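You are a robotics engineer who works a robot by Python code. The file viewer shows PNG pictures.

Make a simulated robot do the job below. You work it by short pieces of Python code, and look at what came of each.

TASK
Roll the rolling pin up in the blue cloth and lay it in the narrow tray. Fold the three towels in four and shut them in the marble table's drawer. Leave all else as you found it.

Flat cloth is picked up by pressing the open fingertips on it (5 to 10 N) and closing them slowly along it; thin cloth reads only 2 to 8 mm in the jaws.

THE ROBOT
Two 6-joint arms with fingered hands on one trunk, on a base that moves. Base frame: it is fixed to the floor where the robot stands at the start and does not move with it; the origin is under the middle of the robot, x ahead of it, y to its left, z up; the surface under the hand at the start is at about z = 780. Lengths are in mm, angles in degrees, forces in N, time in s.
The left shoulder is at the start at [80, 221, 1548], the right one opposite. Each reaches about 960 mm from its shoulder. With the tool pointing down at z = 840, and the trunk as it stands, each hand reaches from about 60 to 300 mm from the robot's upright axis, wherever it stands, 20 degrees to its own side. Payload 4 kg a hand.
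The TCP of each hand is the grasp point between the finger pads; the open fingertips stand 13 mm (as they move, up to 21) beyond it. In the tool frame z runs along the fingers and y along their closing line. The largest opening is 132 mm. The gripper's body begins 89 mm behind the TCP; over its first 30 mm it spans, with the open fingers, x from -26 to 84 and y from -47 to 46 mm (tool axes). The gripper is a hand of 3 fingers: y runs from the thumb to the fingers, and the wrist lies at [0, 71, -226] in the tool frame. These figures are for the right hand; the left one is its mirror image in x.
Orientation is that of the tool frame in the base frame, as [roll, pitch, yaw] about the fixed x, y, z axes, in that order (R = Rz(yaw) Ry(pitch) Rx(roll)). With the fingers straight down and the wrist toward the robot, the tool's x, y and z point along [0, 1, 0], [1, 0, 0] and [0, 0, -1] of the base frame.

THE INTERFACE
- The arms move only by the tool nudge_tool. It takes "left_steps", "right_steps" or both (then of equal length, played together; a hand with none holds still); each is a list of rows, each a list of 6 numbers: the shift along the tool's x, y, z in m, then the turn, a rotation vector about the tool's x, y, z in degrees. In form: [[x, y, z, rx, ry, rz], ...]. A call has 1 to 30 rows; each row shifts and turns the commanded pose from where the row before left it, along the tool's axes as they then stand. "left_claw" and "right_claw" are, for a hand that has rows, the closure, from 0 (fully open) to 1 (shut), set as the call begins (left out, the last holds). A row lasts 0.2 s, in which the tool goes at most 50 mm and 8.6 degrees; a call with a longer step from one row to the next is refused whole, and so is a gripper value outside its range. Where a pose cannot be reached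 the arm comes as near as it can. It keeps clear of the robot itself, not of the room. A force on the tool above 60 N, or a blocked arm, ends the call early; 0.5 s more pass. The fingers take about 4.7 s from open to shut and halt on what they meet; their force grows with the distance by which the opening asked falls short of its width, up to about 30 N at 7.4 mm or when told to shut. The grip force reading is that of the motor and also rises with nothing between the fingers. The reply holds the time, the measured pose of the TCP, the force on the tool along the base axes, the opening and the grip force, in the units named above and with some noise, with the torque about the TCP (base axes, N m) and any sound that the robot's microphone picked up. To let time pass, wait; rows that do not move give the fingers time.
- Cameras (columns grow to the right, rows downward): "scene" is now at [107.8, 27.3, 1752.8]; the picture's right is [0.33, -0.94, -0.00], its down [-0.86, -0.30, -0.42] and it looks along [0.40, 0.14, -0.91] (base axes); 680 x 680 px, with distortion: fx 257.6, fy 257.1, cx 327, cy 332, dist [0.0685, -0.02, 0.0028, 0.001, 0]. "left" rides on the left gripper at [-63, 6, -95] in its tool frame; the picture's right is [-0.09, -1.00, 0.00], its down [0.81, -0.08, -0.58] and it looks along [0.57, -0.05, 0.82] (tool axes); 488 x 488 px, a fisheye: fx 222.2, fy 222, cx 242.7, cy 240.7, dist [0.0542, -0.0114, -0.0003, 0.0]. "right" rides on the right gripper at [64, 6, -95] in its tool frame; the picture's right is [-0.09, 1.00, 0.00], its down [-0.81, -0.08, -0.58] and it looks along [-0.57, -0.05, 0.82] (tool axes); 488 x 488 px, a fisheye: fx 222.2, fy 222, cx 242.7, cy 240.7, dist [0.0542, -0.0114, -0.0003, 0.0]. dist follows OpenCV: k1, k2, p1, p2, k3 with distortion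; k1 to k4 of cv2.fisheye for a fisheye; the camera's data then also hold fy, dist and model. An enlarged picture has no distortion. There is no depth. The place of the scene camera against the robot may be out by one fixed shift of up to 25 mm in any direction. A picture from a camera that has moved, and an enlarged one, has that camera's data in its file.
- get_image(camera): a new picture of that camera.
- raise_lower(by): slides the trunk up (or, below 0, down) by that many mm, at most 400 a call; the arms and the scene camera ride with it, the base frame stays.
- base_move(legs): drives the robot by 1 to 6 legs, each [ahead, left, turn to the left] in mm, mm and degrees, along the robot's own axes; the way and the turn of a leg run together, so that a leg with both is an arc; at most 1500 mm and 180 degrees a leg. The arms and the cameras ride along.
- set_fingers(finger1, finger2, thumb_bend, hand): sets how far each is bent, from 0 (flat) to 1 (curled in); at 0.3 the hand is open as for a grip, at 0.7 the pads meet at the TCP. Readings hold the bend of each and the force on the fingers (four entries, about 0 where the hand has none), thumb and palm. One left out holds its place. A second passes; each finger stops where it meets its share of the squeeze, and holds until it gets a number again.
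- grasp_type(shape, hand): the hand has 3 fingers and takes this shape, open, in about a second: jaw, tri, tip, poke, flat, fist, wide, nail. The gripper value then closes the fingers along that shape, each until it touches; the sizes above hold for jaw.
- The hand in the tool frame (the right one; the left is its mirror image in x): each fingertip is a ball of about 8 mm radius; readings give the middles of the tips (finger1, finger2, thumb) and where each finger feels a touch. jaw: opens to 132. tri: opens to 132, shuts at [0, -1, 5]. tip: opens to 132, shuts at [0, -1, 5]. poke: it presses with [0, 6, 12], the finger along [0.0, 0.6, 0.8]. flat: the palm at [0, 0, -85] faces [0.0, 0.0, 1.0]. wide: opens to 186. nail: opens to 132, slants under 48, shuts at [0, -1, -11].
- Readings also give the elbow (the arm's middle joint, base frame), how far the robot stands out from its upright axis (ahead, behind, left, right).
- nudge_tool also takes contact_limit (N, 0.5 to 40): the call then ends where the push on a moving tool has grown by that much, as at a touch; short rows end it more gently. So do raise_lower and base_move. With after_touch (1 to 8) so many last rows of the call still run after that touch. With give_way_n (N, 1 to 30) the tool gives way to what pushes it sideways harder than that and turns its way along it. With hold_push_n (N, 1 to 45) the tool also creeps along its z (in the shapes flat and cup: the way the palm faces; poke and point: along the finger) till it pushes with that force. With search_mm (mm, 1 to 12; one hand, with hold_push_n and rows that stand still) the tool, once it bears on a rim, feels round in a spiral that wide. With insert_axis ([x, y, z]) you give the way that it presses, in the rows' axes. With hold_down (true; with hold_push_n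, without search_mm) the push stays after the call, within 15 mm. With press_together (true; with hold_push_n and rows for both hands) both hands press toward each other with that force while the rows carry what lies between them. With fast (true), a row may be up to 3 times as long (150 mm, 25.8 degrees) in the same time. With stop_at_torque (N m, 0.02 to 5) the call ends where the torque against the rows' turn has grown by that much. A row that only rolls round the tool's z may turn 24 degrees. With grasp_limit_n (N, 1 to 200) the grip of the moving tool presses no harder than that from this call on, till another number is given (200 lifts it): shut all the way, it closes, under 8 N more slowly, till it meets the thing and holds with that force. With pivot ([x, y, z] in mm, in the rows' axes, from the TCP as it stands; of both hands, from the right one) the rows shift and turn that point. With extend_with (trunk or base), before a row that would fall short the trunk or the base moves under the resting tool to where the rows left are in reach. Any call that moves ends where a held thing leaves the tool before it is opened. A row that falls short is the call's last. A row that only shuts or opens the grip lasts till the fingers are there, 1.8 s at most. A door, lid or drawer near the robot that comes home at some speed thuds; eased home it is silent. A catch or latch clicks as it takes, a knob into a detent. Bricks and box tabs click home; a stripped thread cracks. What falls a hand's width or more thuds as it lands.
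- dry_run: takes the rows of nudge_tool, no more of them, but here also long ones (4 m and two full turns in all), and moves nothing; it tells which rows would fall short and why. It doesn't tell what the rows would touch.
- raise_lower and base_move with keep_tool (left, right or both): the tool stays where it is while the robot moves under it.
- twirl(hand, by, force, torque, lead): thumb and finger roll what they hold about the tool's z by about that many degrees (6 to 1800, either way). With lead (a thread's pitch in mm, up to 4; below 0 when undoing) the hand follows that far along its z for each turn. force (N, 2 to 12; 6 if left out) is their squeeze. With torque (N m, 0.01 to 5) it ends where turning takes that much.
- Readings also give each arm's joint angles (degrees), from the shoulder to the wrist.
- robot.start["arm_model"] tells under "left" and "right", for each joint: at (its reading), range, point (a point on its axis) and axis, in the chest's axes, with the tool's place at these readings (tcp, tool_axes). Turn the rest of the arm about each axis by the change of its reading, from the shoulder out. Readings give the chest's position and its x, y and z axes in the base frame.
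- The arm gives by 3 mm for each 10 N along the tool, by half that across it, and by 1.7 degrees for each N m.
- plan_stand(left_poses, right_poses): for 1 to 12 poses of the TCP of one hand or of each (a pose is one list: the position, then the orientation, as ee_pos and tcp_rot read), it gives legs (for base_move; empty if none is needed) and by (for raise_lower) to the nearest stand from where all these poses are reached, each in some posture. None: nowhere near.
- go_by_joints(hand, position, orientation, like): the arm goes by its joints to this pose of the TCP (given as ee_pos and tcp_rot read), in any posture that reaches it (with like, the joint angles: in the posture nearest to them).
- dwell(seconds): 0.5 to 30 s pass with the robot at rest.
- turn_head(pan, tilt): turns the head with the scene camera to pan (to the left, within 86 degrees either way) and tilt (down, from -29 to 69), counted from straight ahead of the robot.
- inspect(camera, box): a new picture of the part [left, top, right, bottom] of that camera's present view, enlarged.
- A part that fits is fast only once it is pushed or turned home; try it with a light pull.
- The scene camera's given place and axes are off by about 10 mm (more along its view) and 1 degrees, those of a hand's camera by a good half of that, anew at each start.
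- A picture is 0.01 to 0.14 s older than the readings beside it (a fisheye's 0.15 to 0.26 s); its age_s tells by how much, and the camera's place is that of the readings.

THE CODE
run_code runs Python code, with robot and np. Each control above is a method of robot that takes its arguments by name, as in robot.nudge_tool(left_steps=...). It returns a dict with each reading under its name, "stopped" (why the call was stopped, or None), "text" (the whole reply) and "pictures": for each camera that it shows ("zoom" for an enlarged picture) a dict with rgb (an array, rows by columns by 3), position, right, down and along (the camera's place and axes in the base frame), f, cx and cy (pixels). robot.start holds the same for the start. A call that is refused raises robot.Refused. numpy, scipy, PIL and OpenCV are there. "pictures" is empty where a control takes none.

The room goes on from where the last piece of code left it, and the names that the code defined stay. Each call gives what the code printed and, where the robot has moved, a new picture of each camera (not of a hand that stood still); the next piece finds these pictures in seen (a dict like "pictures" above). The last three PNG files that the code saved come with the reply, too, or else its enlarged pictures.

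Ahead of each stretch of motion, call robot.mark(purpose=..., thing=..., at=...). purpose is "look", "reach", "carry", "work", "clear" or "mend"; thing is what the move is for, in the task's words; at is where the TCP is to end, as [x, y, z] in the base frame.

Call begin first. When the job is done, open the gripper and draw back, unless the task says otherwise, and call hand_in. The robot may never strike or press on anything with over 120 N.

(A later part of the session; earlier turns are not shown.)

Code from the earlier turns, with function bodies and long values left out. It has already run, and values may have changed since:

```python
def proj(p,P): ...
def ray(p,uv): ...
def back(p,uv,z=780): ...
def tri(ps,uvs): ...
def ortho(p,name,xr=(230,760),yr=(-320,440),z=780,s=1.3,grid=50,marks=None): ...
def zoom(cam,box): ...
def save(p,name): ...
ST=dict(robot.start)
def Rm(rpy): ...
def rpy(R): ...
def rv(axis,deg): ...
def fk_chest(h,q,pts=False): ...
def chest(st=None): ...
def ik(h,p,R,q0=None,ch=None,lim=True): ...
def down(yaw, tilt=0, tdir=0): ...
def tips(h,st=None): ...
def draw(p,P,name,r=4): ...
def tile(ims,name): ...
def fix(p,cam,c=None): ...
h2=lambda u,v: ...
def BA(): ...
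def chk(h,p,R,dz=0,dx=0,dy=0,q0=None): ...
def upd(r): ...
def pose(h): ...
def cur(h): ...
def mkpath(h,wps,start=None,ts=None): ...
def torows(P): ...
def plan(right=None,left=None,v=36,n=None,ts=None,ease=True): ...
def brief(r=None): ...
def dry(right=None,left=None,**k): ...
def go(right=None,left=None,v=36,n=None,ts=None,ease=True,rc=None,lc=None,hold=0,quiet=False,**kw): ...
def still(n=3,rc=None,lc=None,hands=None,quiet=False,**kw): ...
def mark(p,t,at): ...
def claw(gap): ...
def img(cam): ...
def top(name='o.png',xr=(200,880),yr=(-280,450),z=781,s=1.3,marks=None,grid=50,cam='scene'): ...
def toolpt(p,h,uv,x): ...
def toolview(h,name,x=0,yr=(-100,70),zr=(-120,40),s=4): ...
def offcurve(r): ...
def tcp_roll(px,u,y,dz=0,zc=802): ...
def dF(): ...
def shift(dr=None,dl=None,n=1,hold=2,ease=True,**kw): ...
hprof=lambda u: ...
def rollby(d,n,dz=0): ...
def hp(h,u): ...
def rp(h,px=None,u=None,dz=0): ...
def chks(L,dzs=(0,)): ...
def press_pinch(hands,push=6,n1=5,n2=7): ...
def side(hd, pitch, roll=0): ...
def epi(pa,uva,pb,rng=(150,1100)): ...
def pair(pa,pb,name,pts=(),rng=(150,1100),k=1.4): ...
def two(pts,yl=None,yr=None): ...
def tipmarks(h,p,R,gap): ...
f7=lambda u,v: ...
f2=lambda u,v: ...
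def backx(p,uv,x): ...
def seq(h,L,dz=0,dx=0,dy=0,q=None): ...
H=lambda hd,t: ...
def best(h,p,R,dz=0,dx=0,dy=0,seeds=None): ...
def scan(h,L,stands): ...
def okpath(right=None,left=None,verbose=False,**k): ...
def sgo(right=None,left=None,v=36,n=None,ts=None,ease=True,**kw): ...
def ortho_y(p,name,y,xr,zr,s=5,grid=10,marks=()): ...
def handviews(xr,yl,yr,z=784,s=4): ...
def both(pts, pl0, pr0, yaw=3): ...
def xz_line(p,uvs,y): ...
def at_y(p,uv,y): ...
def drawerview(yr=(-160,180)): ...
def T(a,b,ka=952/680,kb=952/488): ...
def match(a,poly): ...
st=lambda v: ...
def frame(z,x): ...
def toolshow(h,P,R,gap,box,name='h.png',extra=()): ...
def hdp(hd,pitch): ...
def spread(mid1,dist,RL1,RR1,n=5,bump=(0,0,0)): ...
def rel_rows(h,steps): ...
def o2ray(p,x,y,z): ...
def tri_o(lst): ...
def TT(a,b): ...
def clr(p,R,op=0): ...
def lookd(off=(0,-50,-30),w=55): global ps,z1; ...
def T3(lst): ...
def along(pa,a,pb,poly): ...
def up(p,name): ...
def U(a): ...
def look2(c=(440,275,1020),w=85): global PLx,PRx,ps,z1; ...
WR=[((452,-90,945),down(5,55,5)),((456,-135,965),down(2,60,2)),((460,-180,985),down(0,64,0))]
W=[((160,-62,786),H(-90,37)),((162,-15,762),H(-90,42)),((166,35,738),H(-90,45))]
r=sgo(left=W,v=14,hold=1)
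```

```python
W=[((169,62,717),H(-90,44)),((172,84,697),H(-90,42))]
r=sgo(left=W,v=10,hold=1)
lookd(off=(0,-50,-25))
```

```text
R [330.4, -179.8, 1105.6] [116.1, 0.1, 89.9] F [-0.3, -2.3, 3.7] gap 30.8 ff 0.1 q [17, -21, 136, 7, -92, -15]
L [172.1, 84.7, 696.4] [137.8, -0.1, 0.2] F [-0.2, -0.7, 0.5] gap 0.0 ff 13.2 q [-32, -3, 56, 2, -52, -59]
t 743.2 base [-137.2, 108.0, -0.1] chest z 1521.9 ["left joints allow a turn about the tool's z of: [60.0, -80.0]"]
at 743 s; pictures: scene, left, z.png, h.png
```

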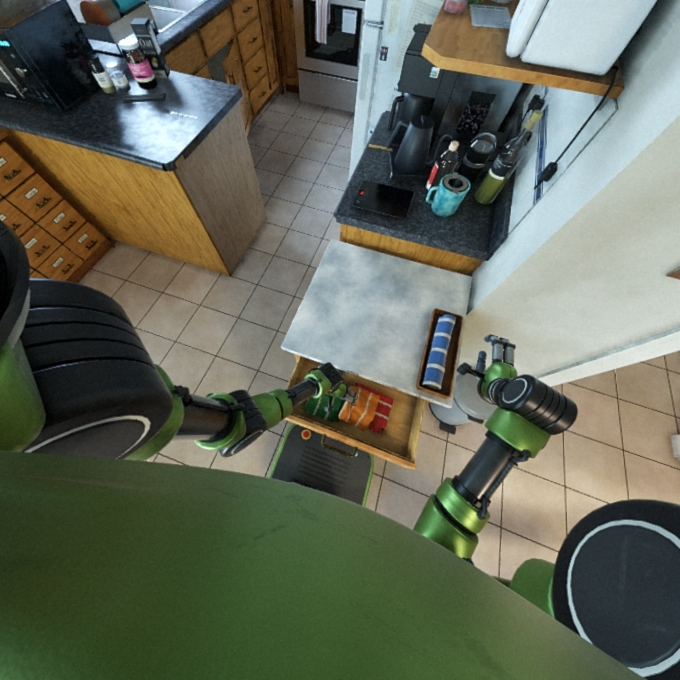

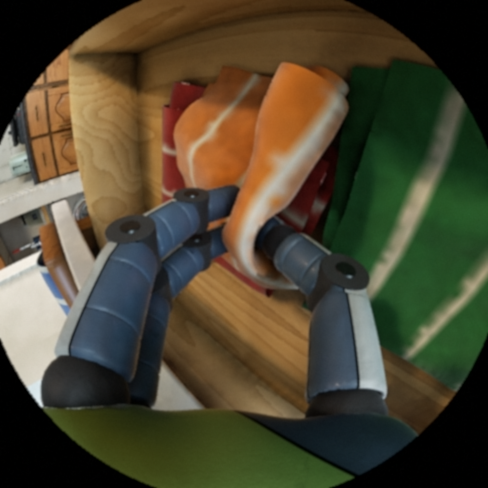

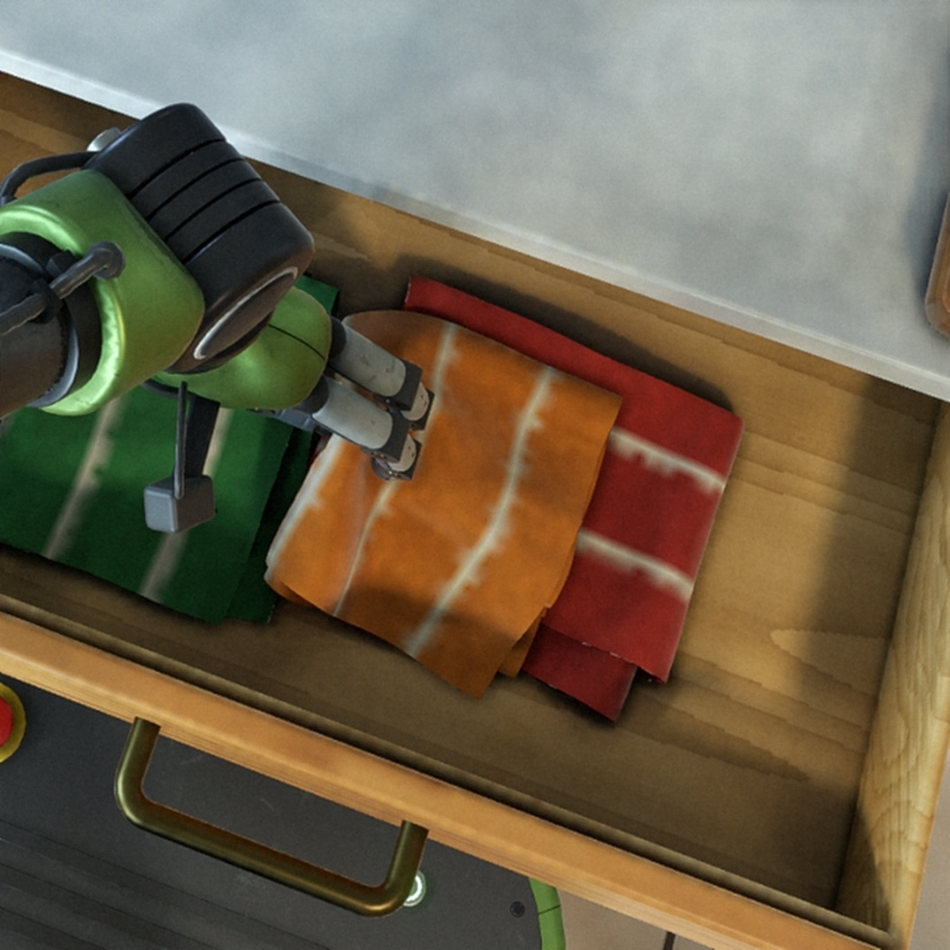

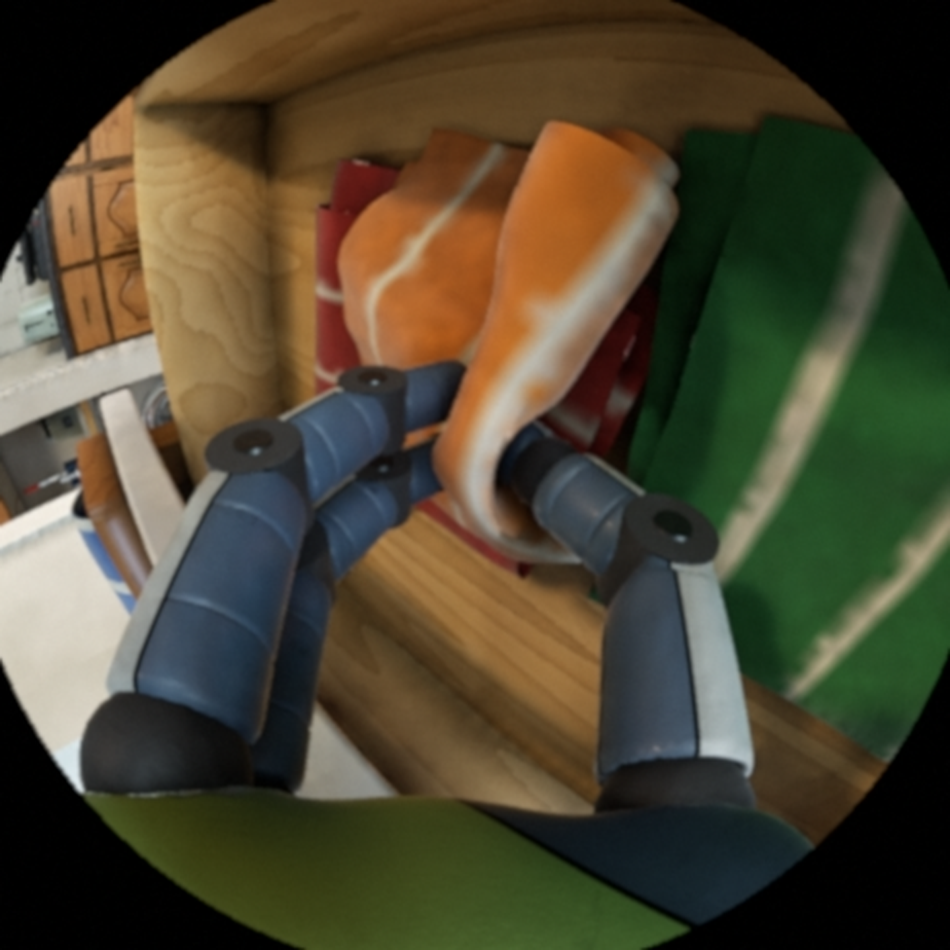

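```python
r=sgo(left=[((173,88,689),H(-90,34))],n=3,ease=False)
mark('clear','orange towel',[172,125,790])
r=still(5,lc=claw(26));print(tips('left'))
r=sgo(left=[((173,104,691),H(-90,30)),((173,122,698),H(-90,27)),((172,130,740),H(-90,25)),((165,135,800),H(-85,25))],v=14)
top('o.png',xr=(20,300),yr=(-190,360),z=662,s=2.6,grid=25)
up(img('left'),'h.png')
```

```text
R [330.5, -179.8, 1105.6] [116.1, 0.1, 89.9] F [-0.2, -2.5, 3.7] gap 30.8 ff 0.0 q [17, -21, 136, 7, -92, -15]
L [173.5, 87.6, 688.9] [145.9, 0.0, 0.1] F [-0.4, -0.1, 0.5] gap 0.0 ff 13.2 q [-37, -1, 55, -6, -58, -50]
t 744.4 base [-137.2, 108.0, -0.1] chest z 1521.9 ["left joints allow a turn about the tool's z of: [70.0, -90.0]"]
R [330.5, -179.8, 1105.6] [116.1, 0.1, 89.9] F [-0.3, -2.5, 3.4] gap 30.8 ff 0.1 q [17, -21, 136, 7, -92, -15]
L [173.6, 87.4, 689.0] [145.9, 0.0, 0.0] F [-0.1, 0.0, 0.6] gap 27.3 ff 0.1 q [-37, -1, 55, -6, -58, -50]
t 746.3 base [-137.2, 108.0, -0.1] chest z 1521.9 ["left joints allow a turn about the tool's z of: [70.0, -90.0]"]
[[161.5  67.6 696.3]
 [186.1  67.2 696.6]
 [173.1 103.4 673.9]]
R [330.2, -179.6, 1105.7] [116.1, 0.1, 89.9] F [-0.1, -2.4, 3.7] gap 30.8 ff 0.0 q [17, -21, 136, 7, -92, -15]
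L [164.4, 134.8, 800.3] [155.0, 0.2, 4.7] F [0.2, 0.2, 0.2] gap 27.3 ff 0.0 q [-37, -14, 91, -11, -87, -47]
t 749.4 base [-137.2, 108.0, -0.1] chest z 1521.9 ["left joints allow a turn about the tool's z of: [90.0, -230.0]"]
at 749 s; pictures: scene, left, o.png, h.png
```

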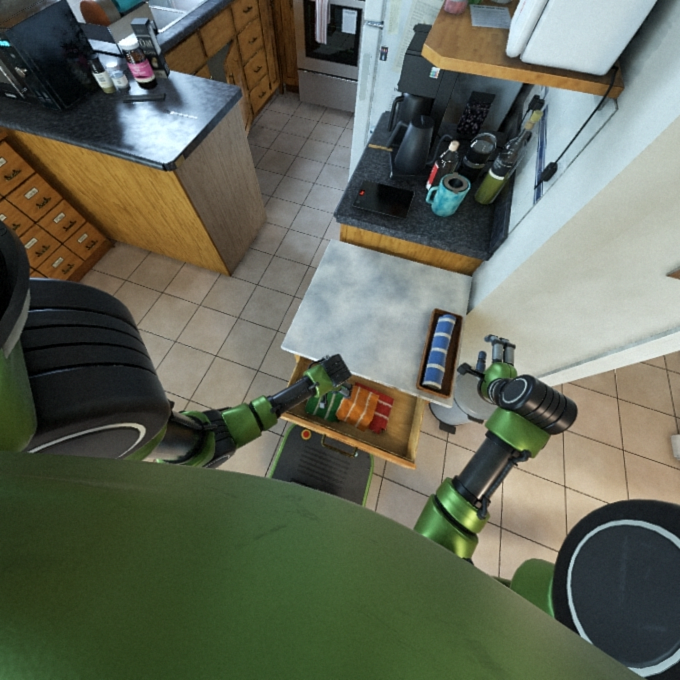

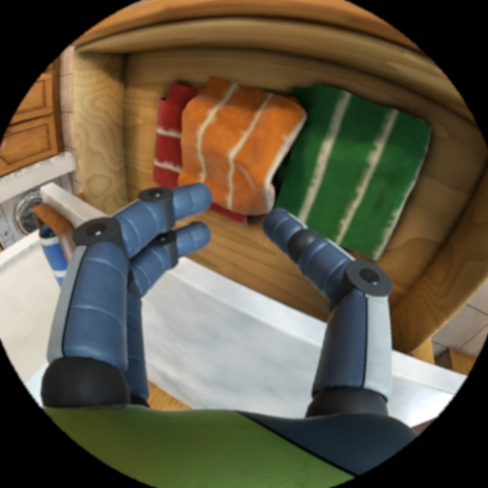

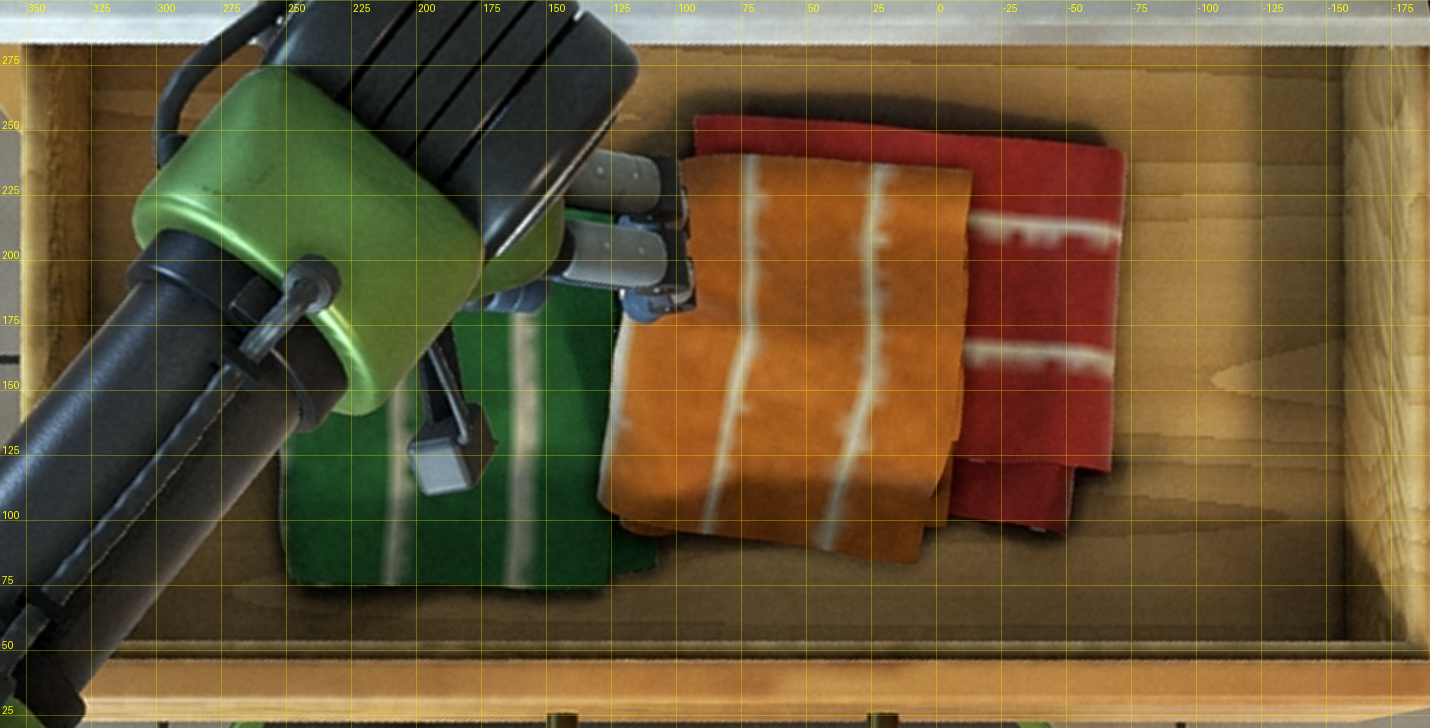

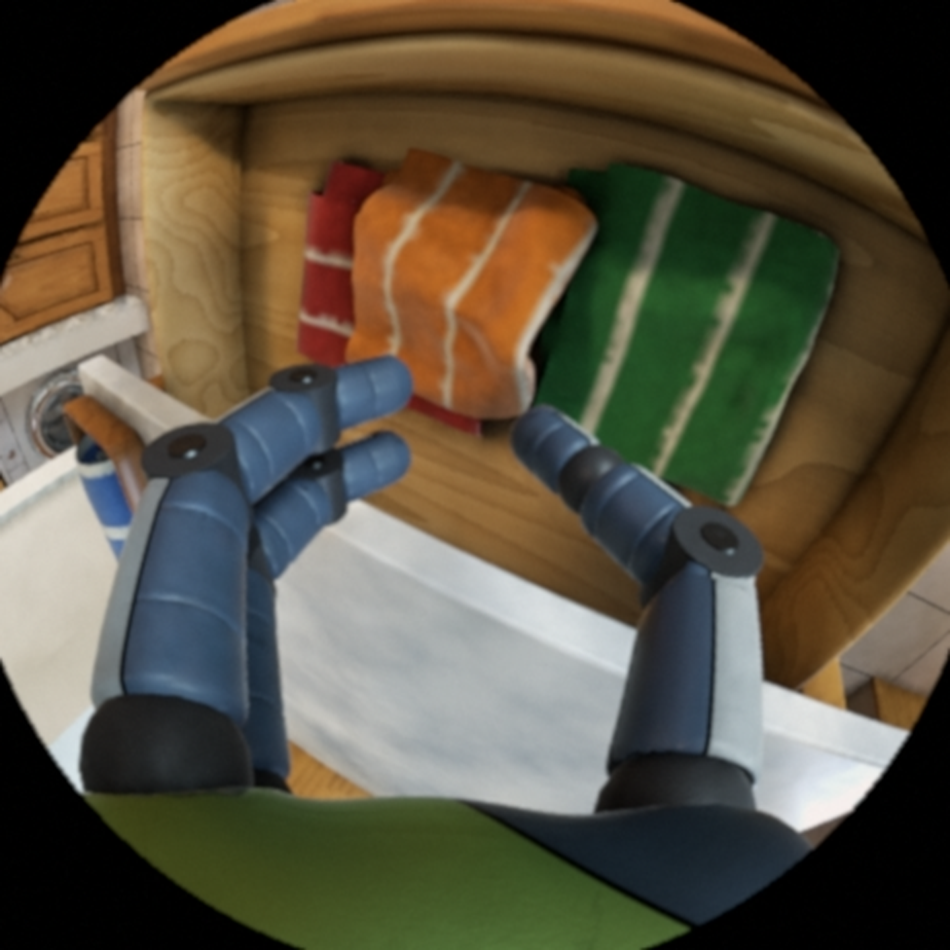

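```python
ZLf=fix(zoom('left',[160,65,330,235]),'left');up(ZLf,'h.png')
ps=fix(img('scene'),'scene');u=proj(ps,[(165,50,665)])[0]
ZSf=fix(zoom('scene',[int(u[0]-32),int(u[1]-32),int(u[0]+32),int(u[1]+32)]),'scene');up(ZSf,'z.png')
ortho(fix(img('left'),'left'),'o.png',xr=(50,290),yr=(-90,200),z=668,s=3.6,grid=20);print(ZLf['position'])
```

```text
[102.5 170.4 890.6]
at 749 s; pictures: h.png, z.png, o.png
```

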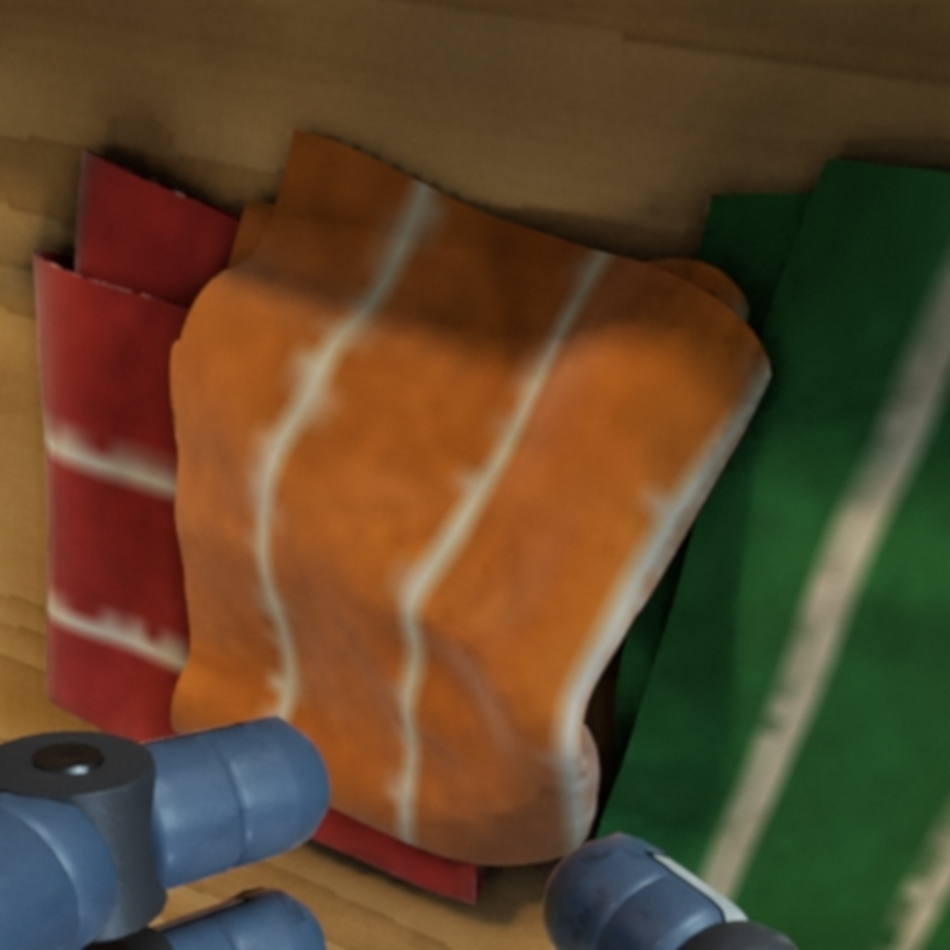

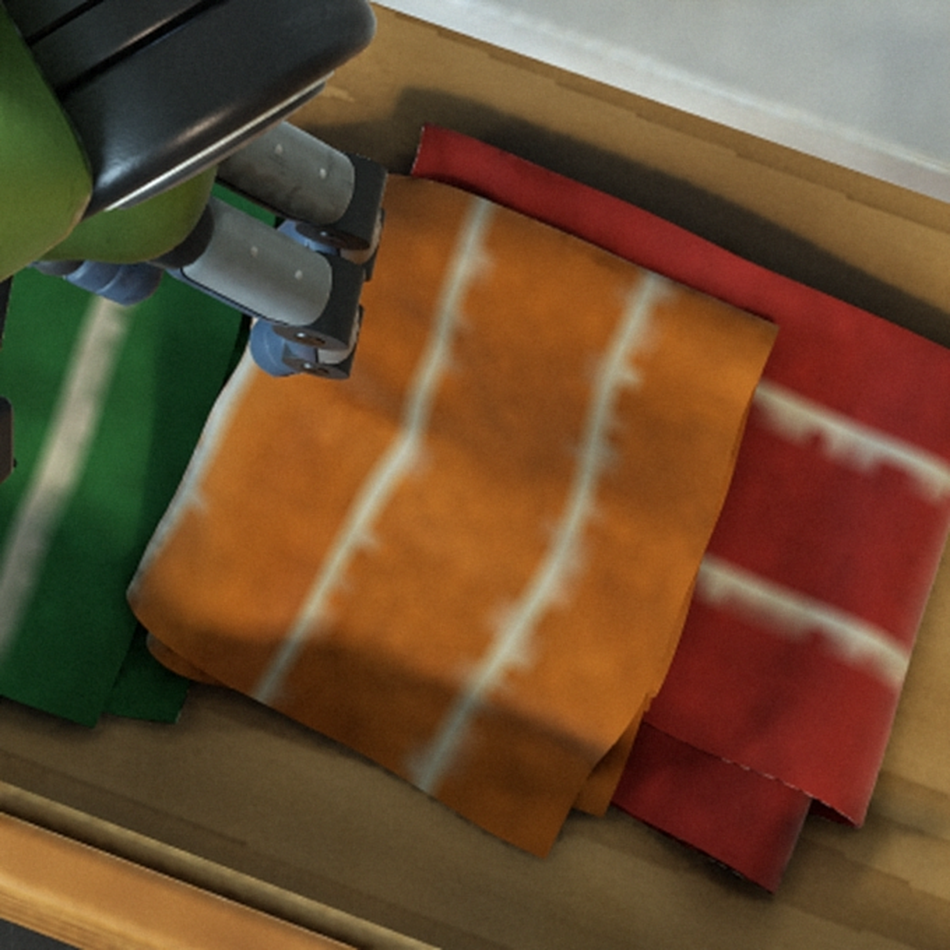

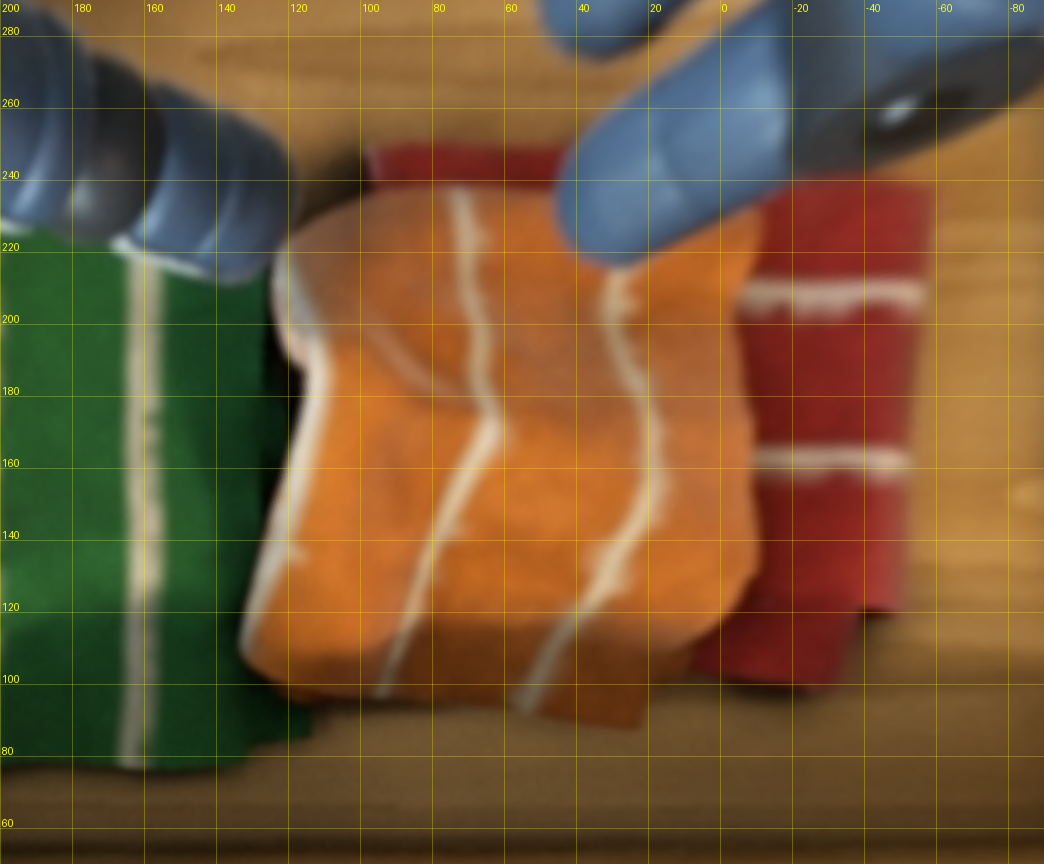

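```python
for n,a,b in [('kink',(408,600),(412,440)),('near end corner',(298,131),(546,858)),('s1 near',(424,186),(425,790)),('s2 near',(602,252),(265,698)),('near fold corner top',(770,372),(128,595)),('near fold corner low',(748,305),(146,645)),('fold spur',(655,500),(200,500)),('s2 far',(406,842),(484,200)),('end mid',(178,340),(655,700)),('s1 spur',(325,405),(540,645)),('red corner',(84,151),(774,893)),('red far',(476,903),(424,125))]:
    print(n,T3([(ZLf,a),(ZSf,b)]))
```

```text
kink (array([167.5,  71.4, 683.8]), [0.0, 0.0])
near end corner (array([ 85.4,   4.2, 637.9]), [0.1, 0.1])
s1 near (array([ 90.7,  39.1, 638. ]), [0.1, 0.1])
s2 near (array([ 96.8,  86.8, 644.4]), [0.8, 0.8])
near fold corner top (array([110.4, 129.3, 640.8]), [0.2, 0.2])
near fold corner low (array([ 99.8, 120.6, 641.4]), [0.2, 0.2])
fold spur (array([136. , 118.9, 669.8]), [0.3, 0.3])
s2 far (array([240. ,  71.6, 664.4]), [1.0, 1.0])
end mid (array([129.7,  -8.7, 665.8]), [0.6, 0.6])
s1 spur (array([136.9,  21.5, 644.6]), [1.7, 1.7])
red corner (array([ 97. , -53.3, 646. ]), [0.6, 0.6])
red far (array([256.9,  93.4, 654.7]), [1.3, 1.3])
at 749 s; pictures: none, as the robot has not moved
```

```python
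mark('mend','orange towel',[178,150,715])
r=sgo(left=[((178,152,722),H(-90,42))],v=20,lc=claw(44),hold=1);print(tips('left'))
pl=fix(img('left'),'left');u=proj(pl,[(185,112,665)])[0];print(u,pl['position'])
ZLg=fix(zoom('left',[int(u[0]-90),int(u[1]-100),int(u[0]+90),int(u[1]+80)]),'left');up(ZLg,'h.png')
```

```text
R [330.2, -179.6, 1105.8] [116.1, 0.1, 89.9] F [-0.3, -2.3, 3.7] gap 30.8 ff 0.2 q [17, -21, 136, 7, -92, -15]
L [178.6, 152.7, 722.3] [138.2, -0.1, 0.2] F [-0.8, 0.0, 0.8] gap 44.4 ff 0.0 q [-18, -10, 69, 2, -58, -72]
t 751.5 base [-137.2, 108.0, -0.1] chest z 1521.9 ["left joints allow a turn about the tool's z of: [50.0, -120.0]"]
[[167.  127.4 738.3]
 [190.6 127.2 739.4]
 [178.2 172.8 698.4]]
[246.2 186.3] [119.1 217.7 796.8]
at 752 s; pictures: scene, left, h.png
```

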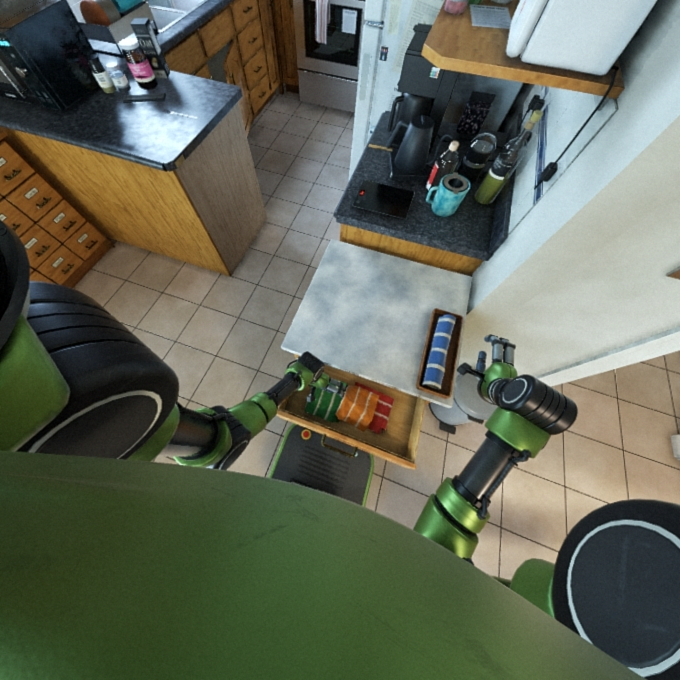

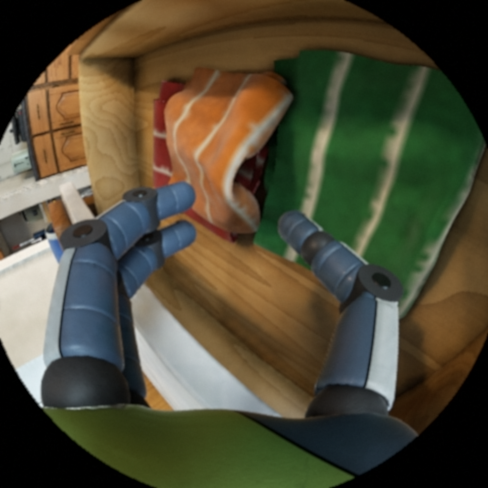

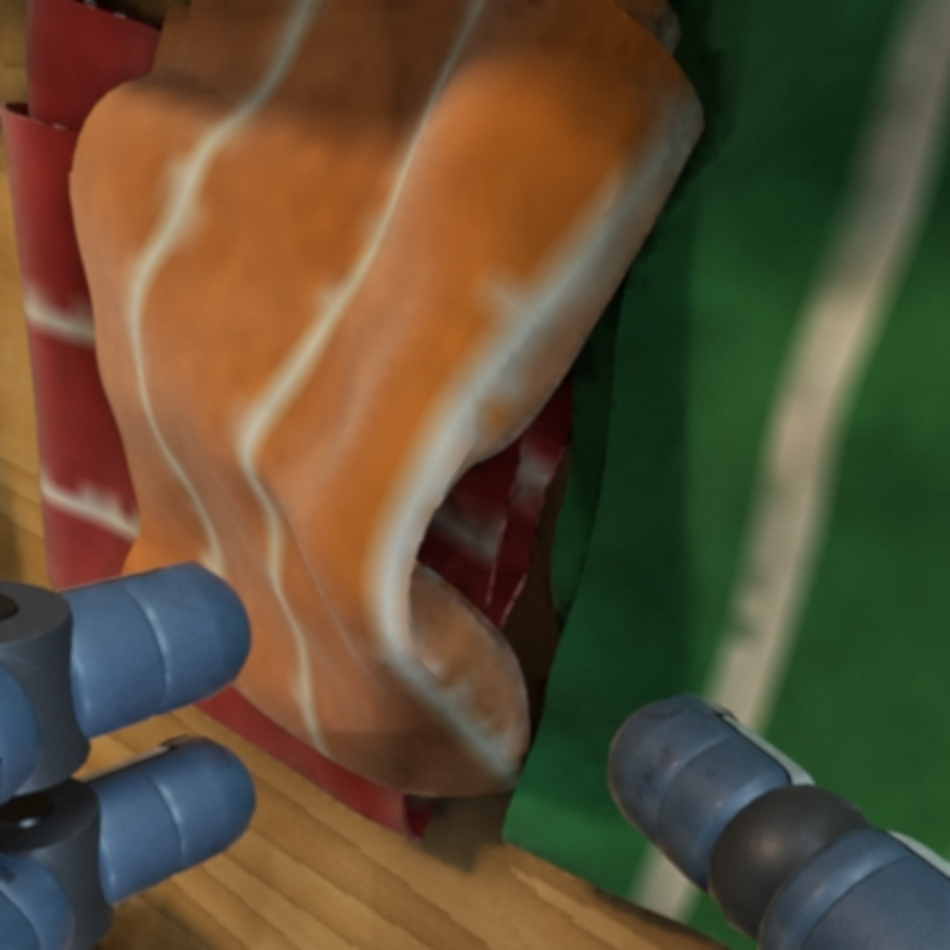

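```python
mark('work','orange towel',[175,92,684])
W=[((172,130,748),down(-50,22,-70)),((175,94,735),down(-8,3,-60)),((175,92,712),down(0))]
r=sgo(left=W,v=22,lc=claw(14))
if r:
    r=shift(dl=(0,0,-40),n=12,hold=0,ease=False,contact_limit=3);print(tips('left'),ST['left_wrist_force'],pose('left')[0])
    up(img('left'),'h.png')
```

```text
R [330.4, -180.1, 1105.6] [116.1, 0.1, 90.0] F [-0.6, -2.6, 3.9] gap 30.8 ff 0.1 q [17, -21, 136, 7, -92, -15]
L [174.9, 91.6, 712.5] [179.8, 0.0, 89.8] F [0.4, 0.0, 0.7] gap 14.3 ff 0.2 q [-38, 14, 41, 23, -88, 30]
t 757.5 base [-137.2, 108.0, -0.1] chest z 1521.9 ["left joints allow a turn about the tool's z of: [210.0, -120.0]"]
[[189.5  80.6 679.3]
 [188.5 104.5 679.2]
 [157.9  92.9 679.4]] [0.4, 0.2, 1.2] [173.8  92.3 683.9]
at 760 s; pictures: scene, left, h.png
```

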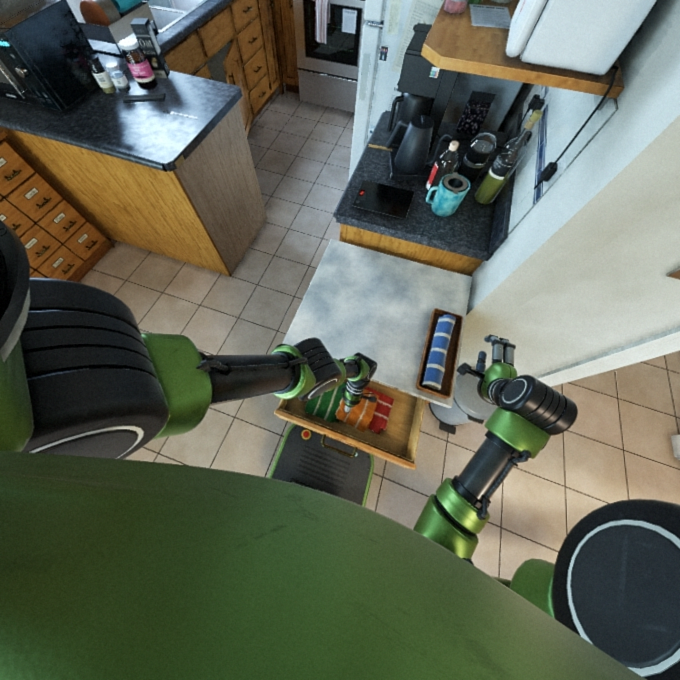

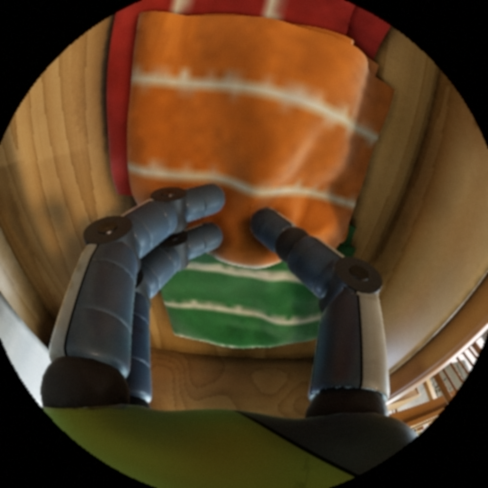

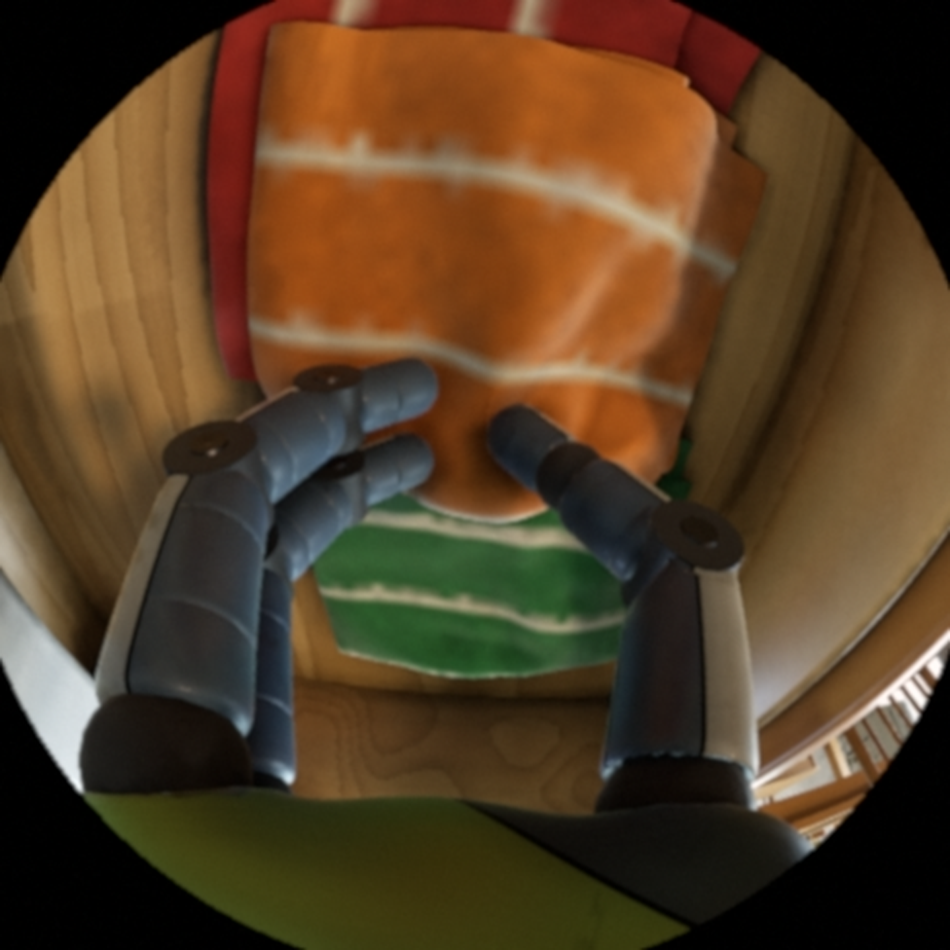

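```python
print(r['text'])
scan('left',{'a':((174,92,676),down(0)),'b':((174,92,676),down(0,4,0)),'h':((-10,82,690),down(0,66,0))},[(0,0,0),(-30,0,0),(-60,0,0)])
```

```text
t: 759.9
left_ee_pos: [173.8, 92.3, 683.9]
left_tcp_rot: [179.8, 0.1, 89.8]
left_wrist_force: [0.4, 0.2, 1.2]
left_torque: [-0.06, 0.03, 0.03]
left_finger_gap: 14.3
left_finger_force: 0.1
left_shape: jaw
left_bend: [0.66, 0.66, 0.66]
left_finger forces: [0.0, 0.0, 0.1, 0.0, 0.0, 0.0]
left_fingertips: [[-11.6, 15.7, 4.7], [12.3, 14.6, 4.7], [0.6, -15.9, 4.4]]
left_joint angles: [-38.2, 26.5, 0.0, 11.5, 24.3, -72.7, 23.2]
left_elbow: [100.0, 204.0, 1204.0]
left hand out of reach, approached as far as the arm can: row 10 (row 10: the arm is stretched; short by 5.0 mm and 0.0 degrees)
right_ee_pos: [330.7, -180.4, 1105.4]
right_tcp_rot: [116.1, 0.1, 89.9]
right_wrist_force: [-0.1, -2.6, 3.5]
right_torque: [0.39, 0.44, 0.47]
right_finger_gap: 30.8
right_finger_force: 0.0
right_shape: jaw
right_bend: [0.61, 0.61, 0.61]
right_finger forces: [0.0, 0.1, 0.0, 0.0, 0.0, 0.1]
right_fingertips: [[11.0, 23.4, 4.7], [-11.8, 23.0, 5.9], [0.4, -23.4, 4.6]]
right_joint angles: [17.1, -21.4, 0.0, 136.4, 6.7, -91.9, -15.4]
right_elbow: [-154.0, -83.0, 1159.0]
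left joints allow a turn about the tool's z of: [0.0, -10.0]
trunk travel left (down, up): [-774.0, 66.0]
robot x, y, heading: [-137.2, 108.0, -0.1]
stands out: [490.0, 290.0, 320.0, 340.0]
chest position: [-135.2, 106.2, 1522.2]
chest axes: [[1.0, 0.0017, -0.0016], [-0.0017, 1.0, 0.0009], [0.0016, -0.0009, 1.0]]
head pan, tilt: [19.6, 65.0]
stand dz,dx,dy (0, 0, 0)
   a      [-38.  26.  12.  24. -72.  23.] 8
   b      [-39.  22.  18.  23. -71.  26.] 0
   h      [  63.  -40.   40.  109.  -24. -172.] 29
stand dz,dx,dy (-30, 0, 0)
   a      [-38.  16.  36.  23. -86.  29.] 0
   b      [-39.  12.  43.  22. -85.  31.] 0
   h      [  62.  -45.   47.  110.  -24. -172.] 14
stand dz,dx,dy (-60, 0, 0)
   a      [-38.  10.  51.  23. -94.  32.] 0
   b      [-39.   7.  56.  22. -92.  34.] 0
   h      [  62.  -50.   53.  110.  -24. -172.] 0
at 760 s; pictures: none, as the robot has not moved
```

```python
r=upd(robot.raise_lower(by=-9,contact_limit=3));brief(r);print(tips('left'))
r=still(15,lc=claw(96));print(tips('left'))
up(img('left'),'h.png')
```

```text
R [331.0, -180.4, 1096.5] [116.1, 0.1, 90.0] F [0.1, -2.3, 4.2] gap 30.8 ff 0.0 q [17, -21, 136, 7, -92, -15]
L [174.4, 92.0, 675.6] [179.7, 0.1, 89.8] F [-0.4, -0.7, 0.8] gap 14.3 ff 0.0 q [-38, 26, 12, 24, -73, 23]
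t 761.1 base [-137.2, 108.0, -0.1] chest z 1513.7 []
[[190.1  80.3 671. ]
 [189.1 104.2 671. ]
 [158.5  92.6 671.1]]
R [330.9, -180.3, 1096.2] [116.1, 0.1, 90.0] F [0.4, -2.6, 4.2] gap 30.8 ff 0.0 q [17, -21, 136, 7, -92, -16]
L [174.3, 92.2, 675.4] [179.7, 0.1, 89.8] F [-0.3, -0.6, 0.8] gap 96.6 ff 0.1 q [-38, 26, 12, 24, -73, 23]
t 764.8 base [-137.2, 108.0, -0.1] chest z 1513.8 ["left joints allow a turn about the tool's z of: [0.0, -10.0]"]
[[228.5  79.8 670.7]
 [229.6 103.3 670.2]
 [117.1  92.2 670.6]]
at 765 s; pictures: scene, right, left, h.png
```

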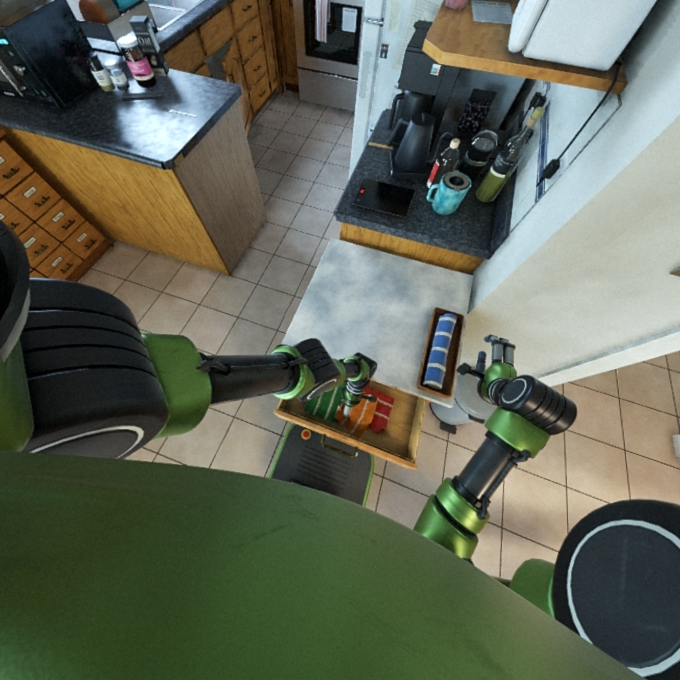

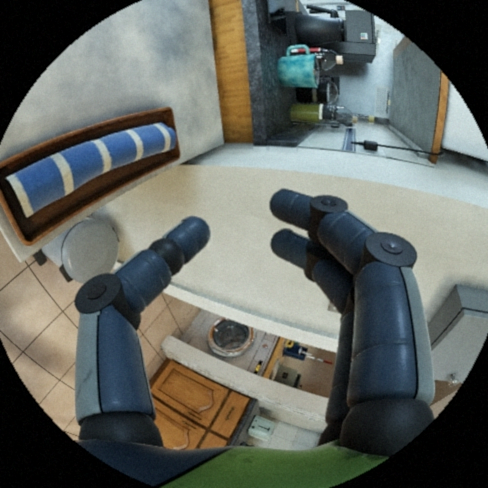

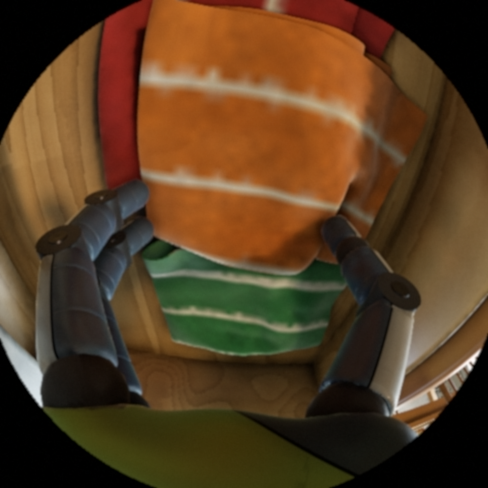

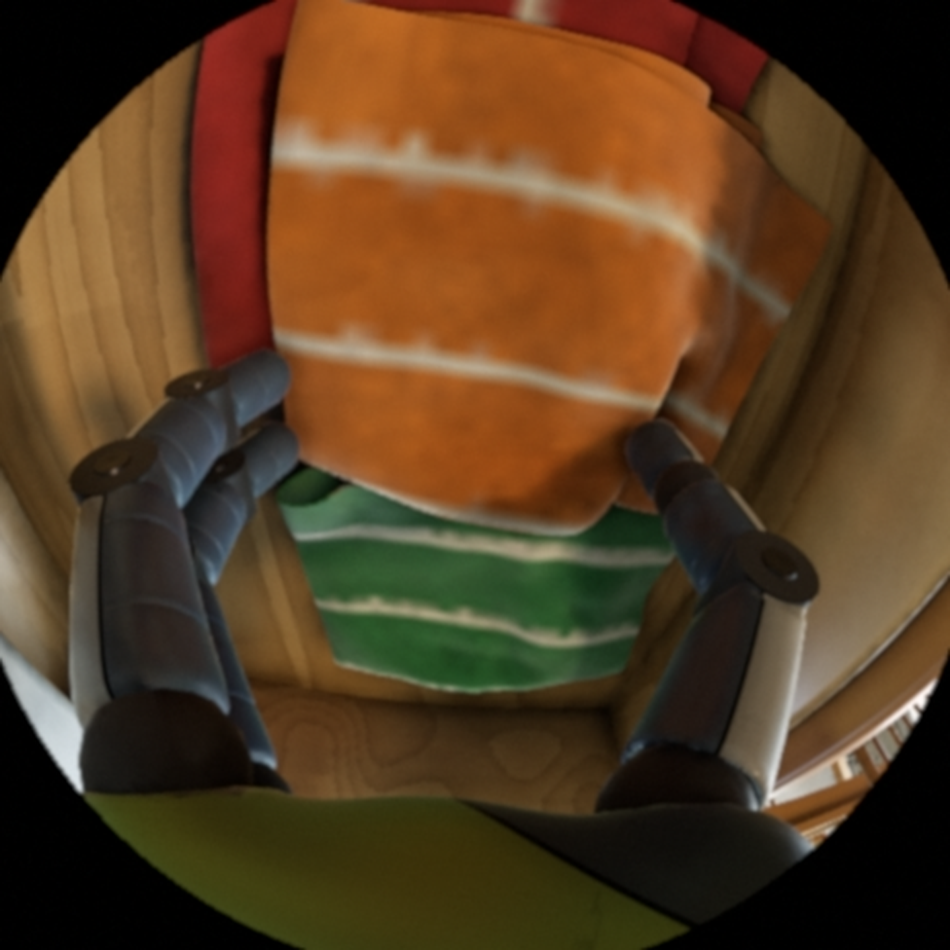

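```python
mark('clear','orange towel',[150,190,850])
r=sgo(left=[((174,92,715),down(0)),((168,110,780),down(0,8,0)),((150,190,850),down(0,30,0))],v=25,hold=1)
top('o.png',xr=(20,300),yr=(-190,360),z=662,s=2.6,grid=25)
PLk=fix(img('left'),'left');ortho(PLk,'h.png',xr=(40,290),yr=(-90,280),z=662,s=3.6,grid=20);print(PLk['position'])
```

```text
R [330.4, -179.7, 1096.5] [116.1, 0.1, 89.9] F [0.3, -2.7, 4.0] gap 30.8 ff 0.1 q [17, -21, 136, 7, -92, -15]
L [149.8, 190.6, 850.4] [150.1, 0.0, 90.0] F [0.4, 0.3, 1.9] gap 96.6 ff 0.1 q [-42, -26, 109, 7, -91, 41]
t 767.9 base [-137.2, 108.0, -0.1] chest z 1513.2 ["left joints allow a turn about the tool's z of: [230.0, -100.0]"]
[102.9 131.4 936.7]
at 768 s; pictures: scene, left, o.png, h.png
```

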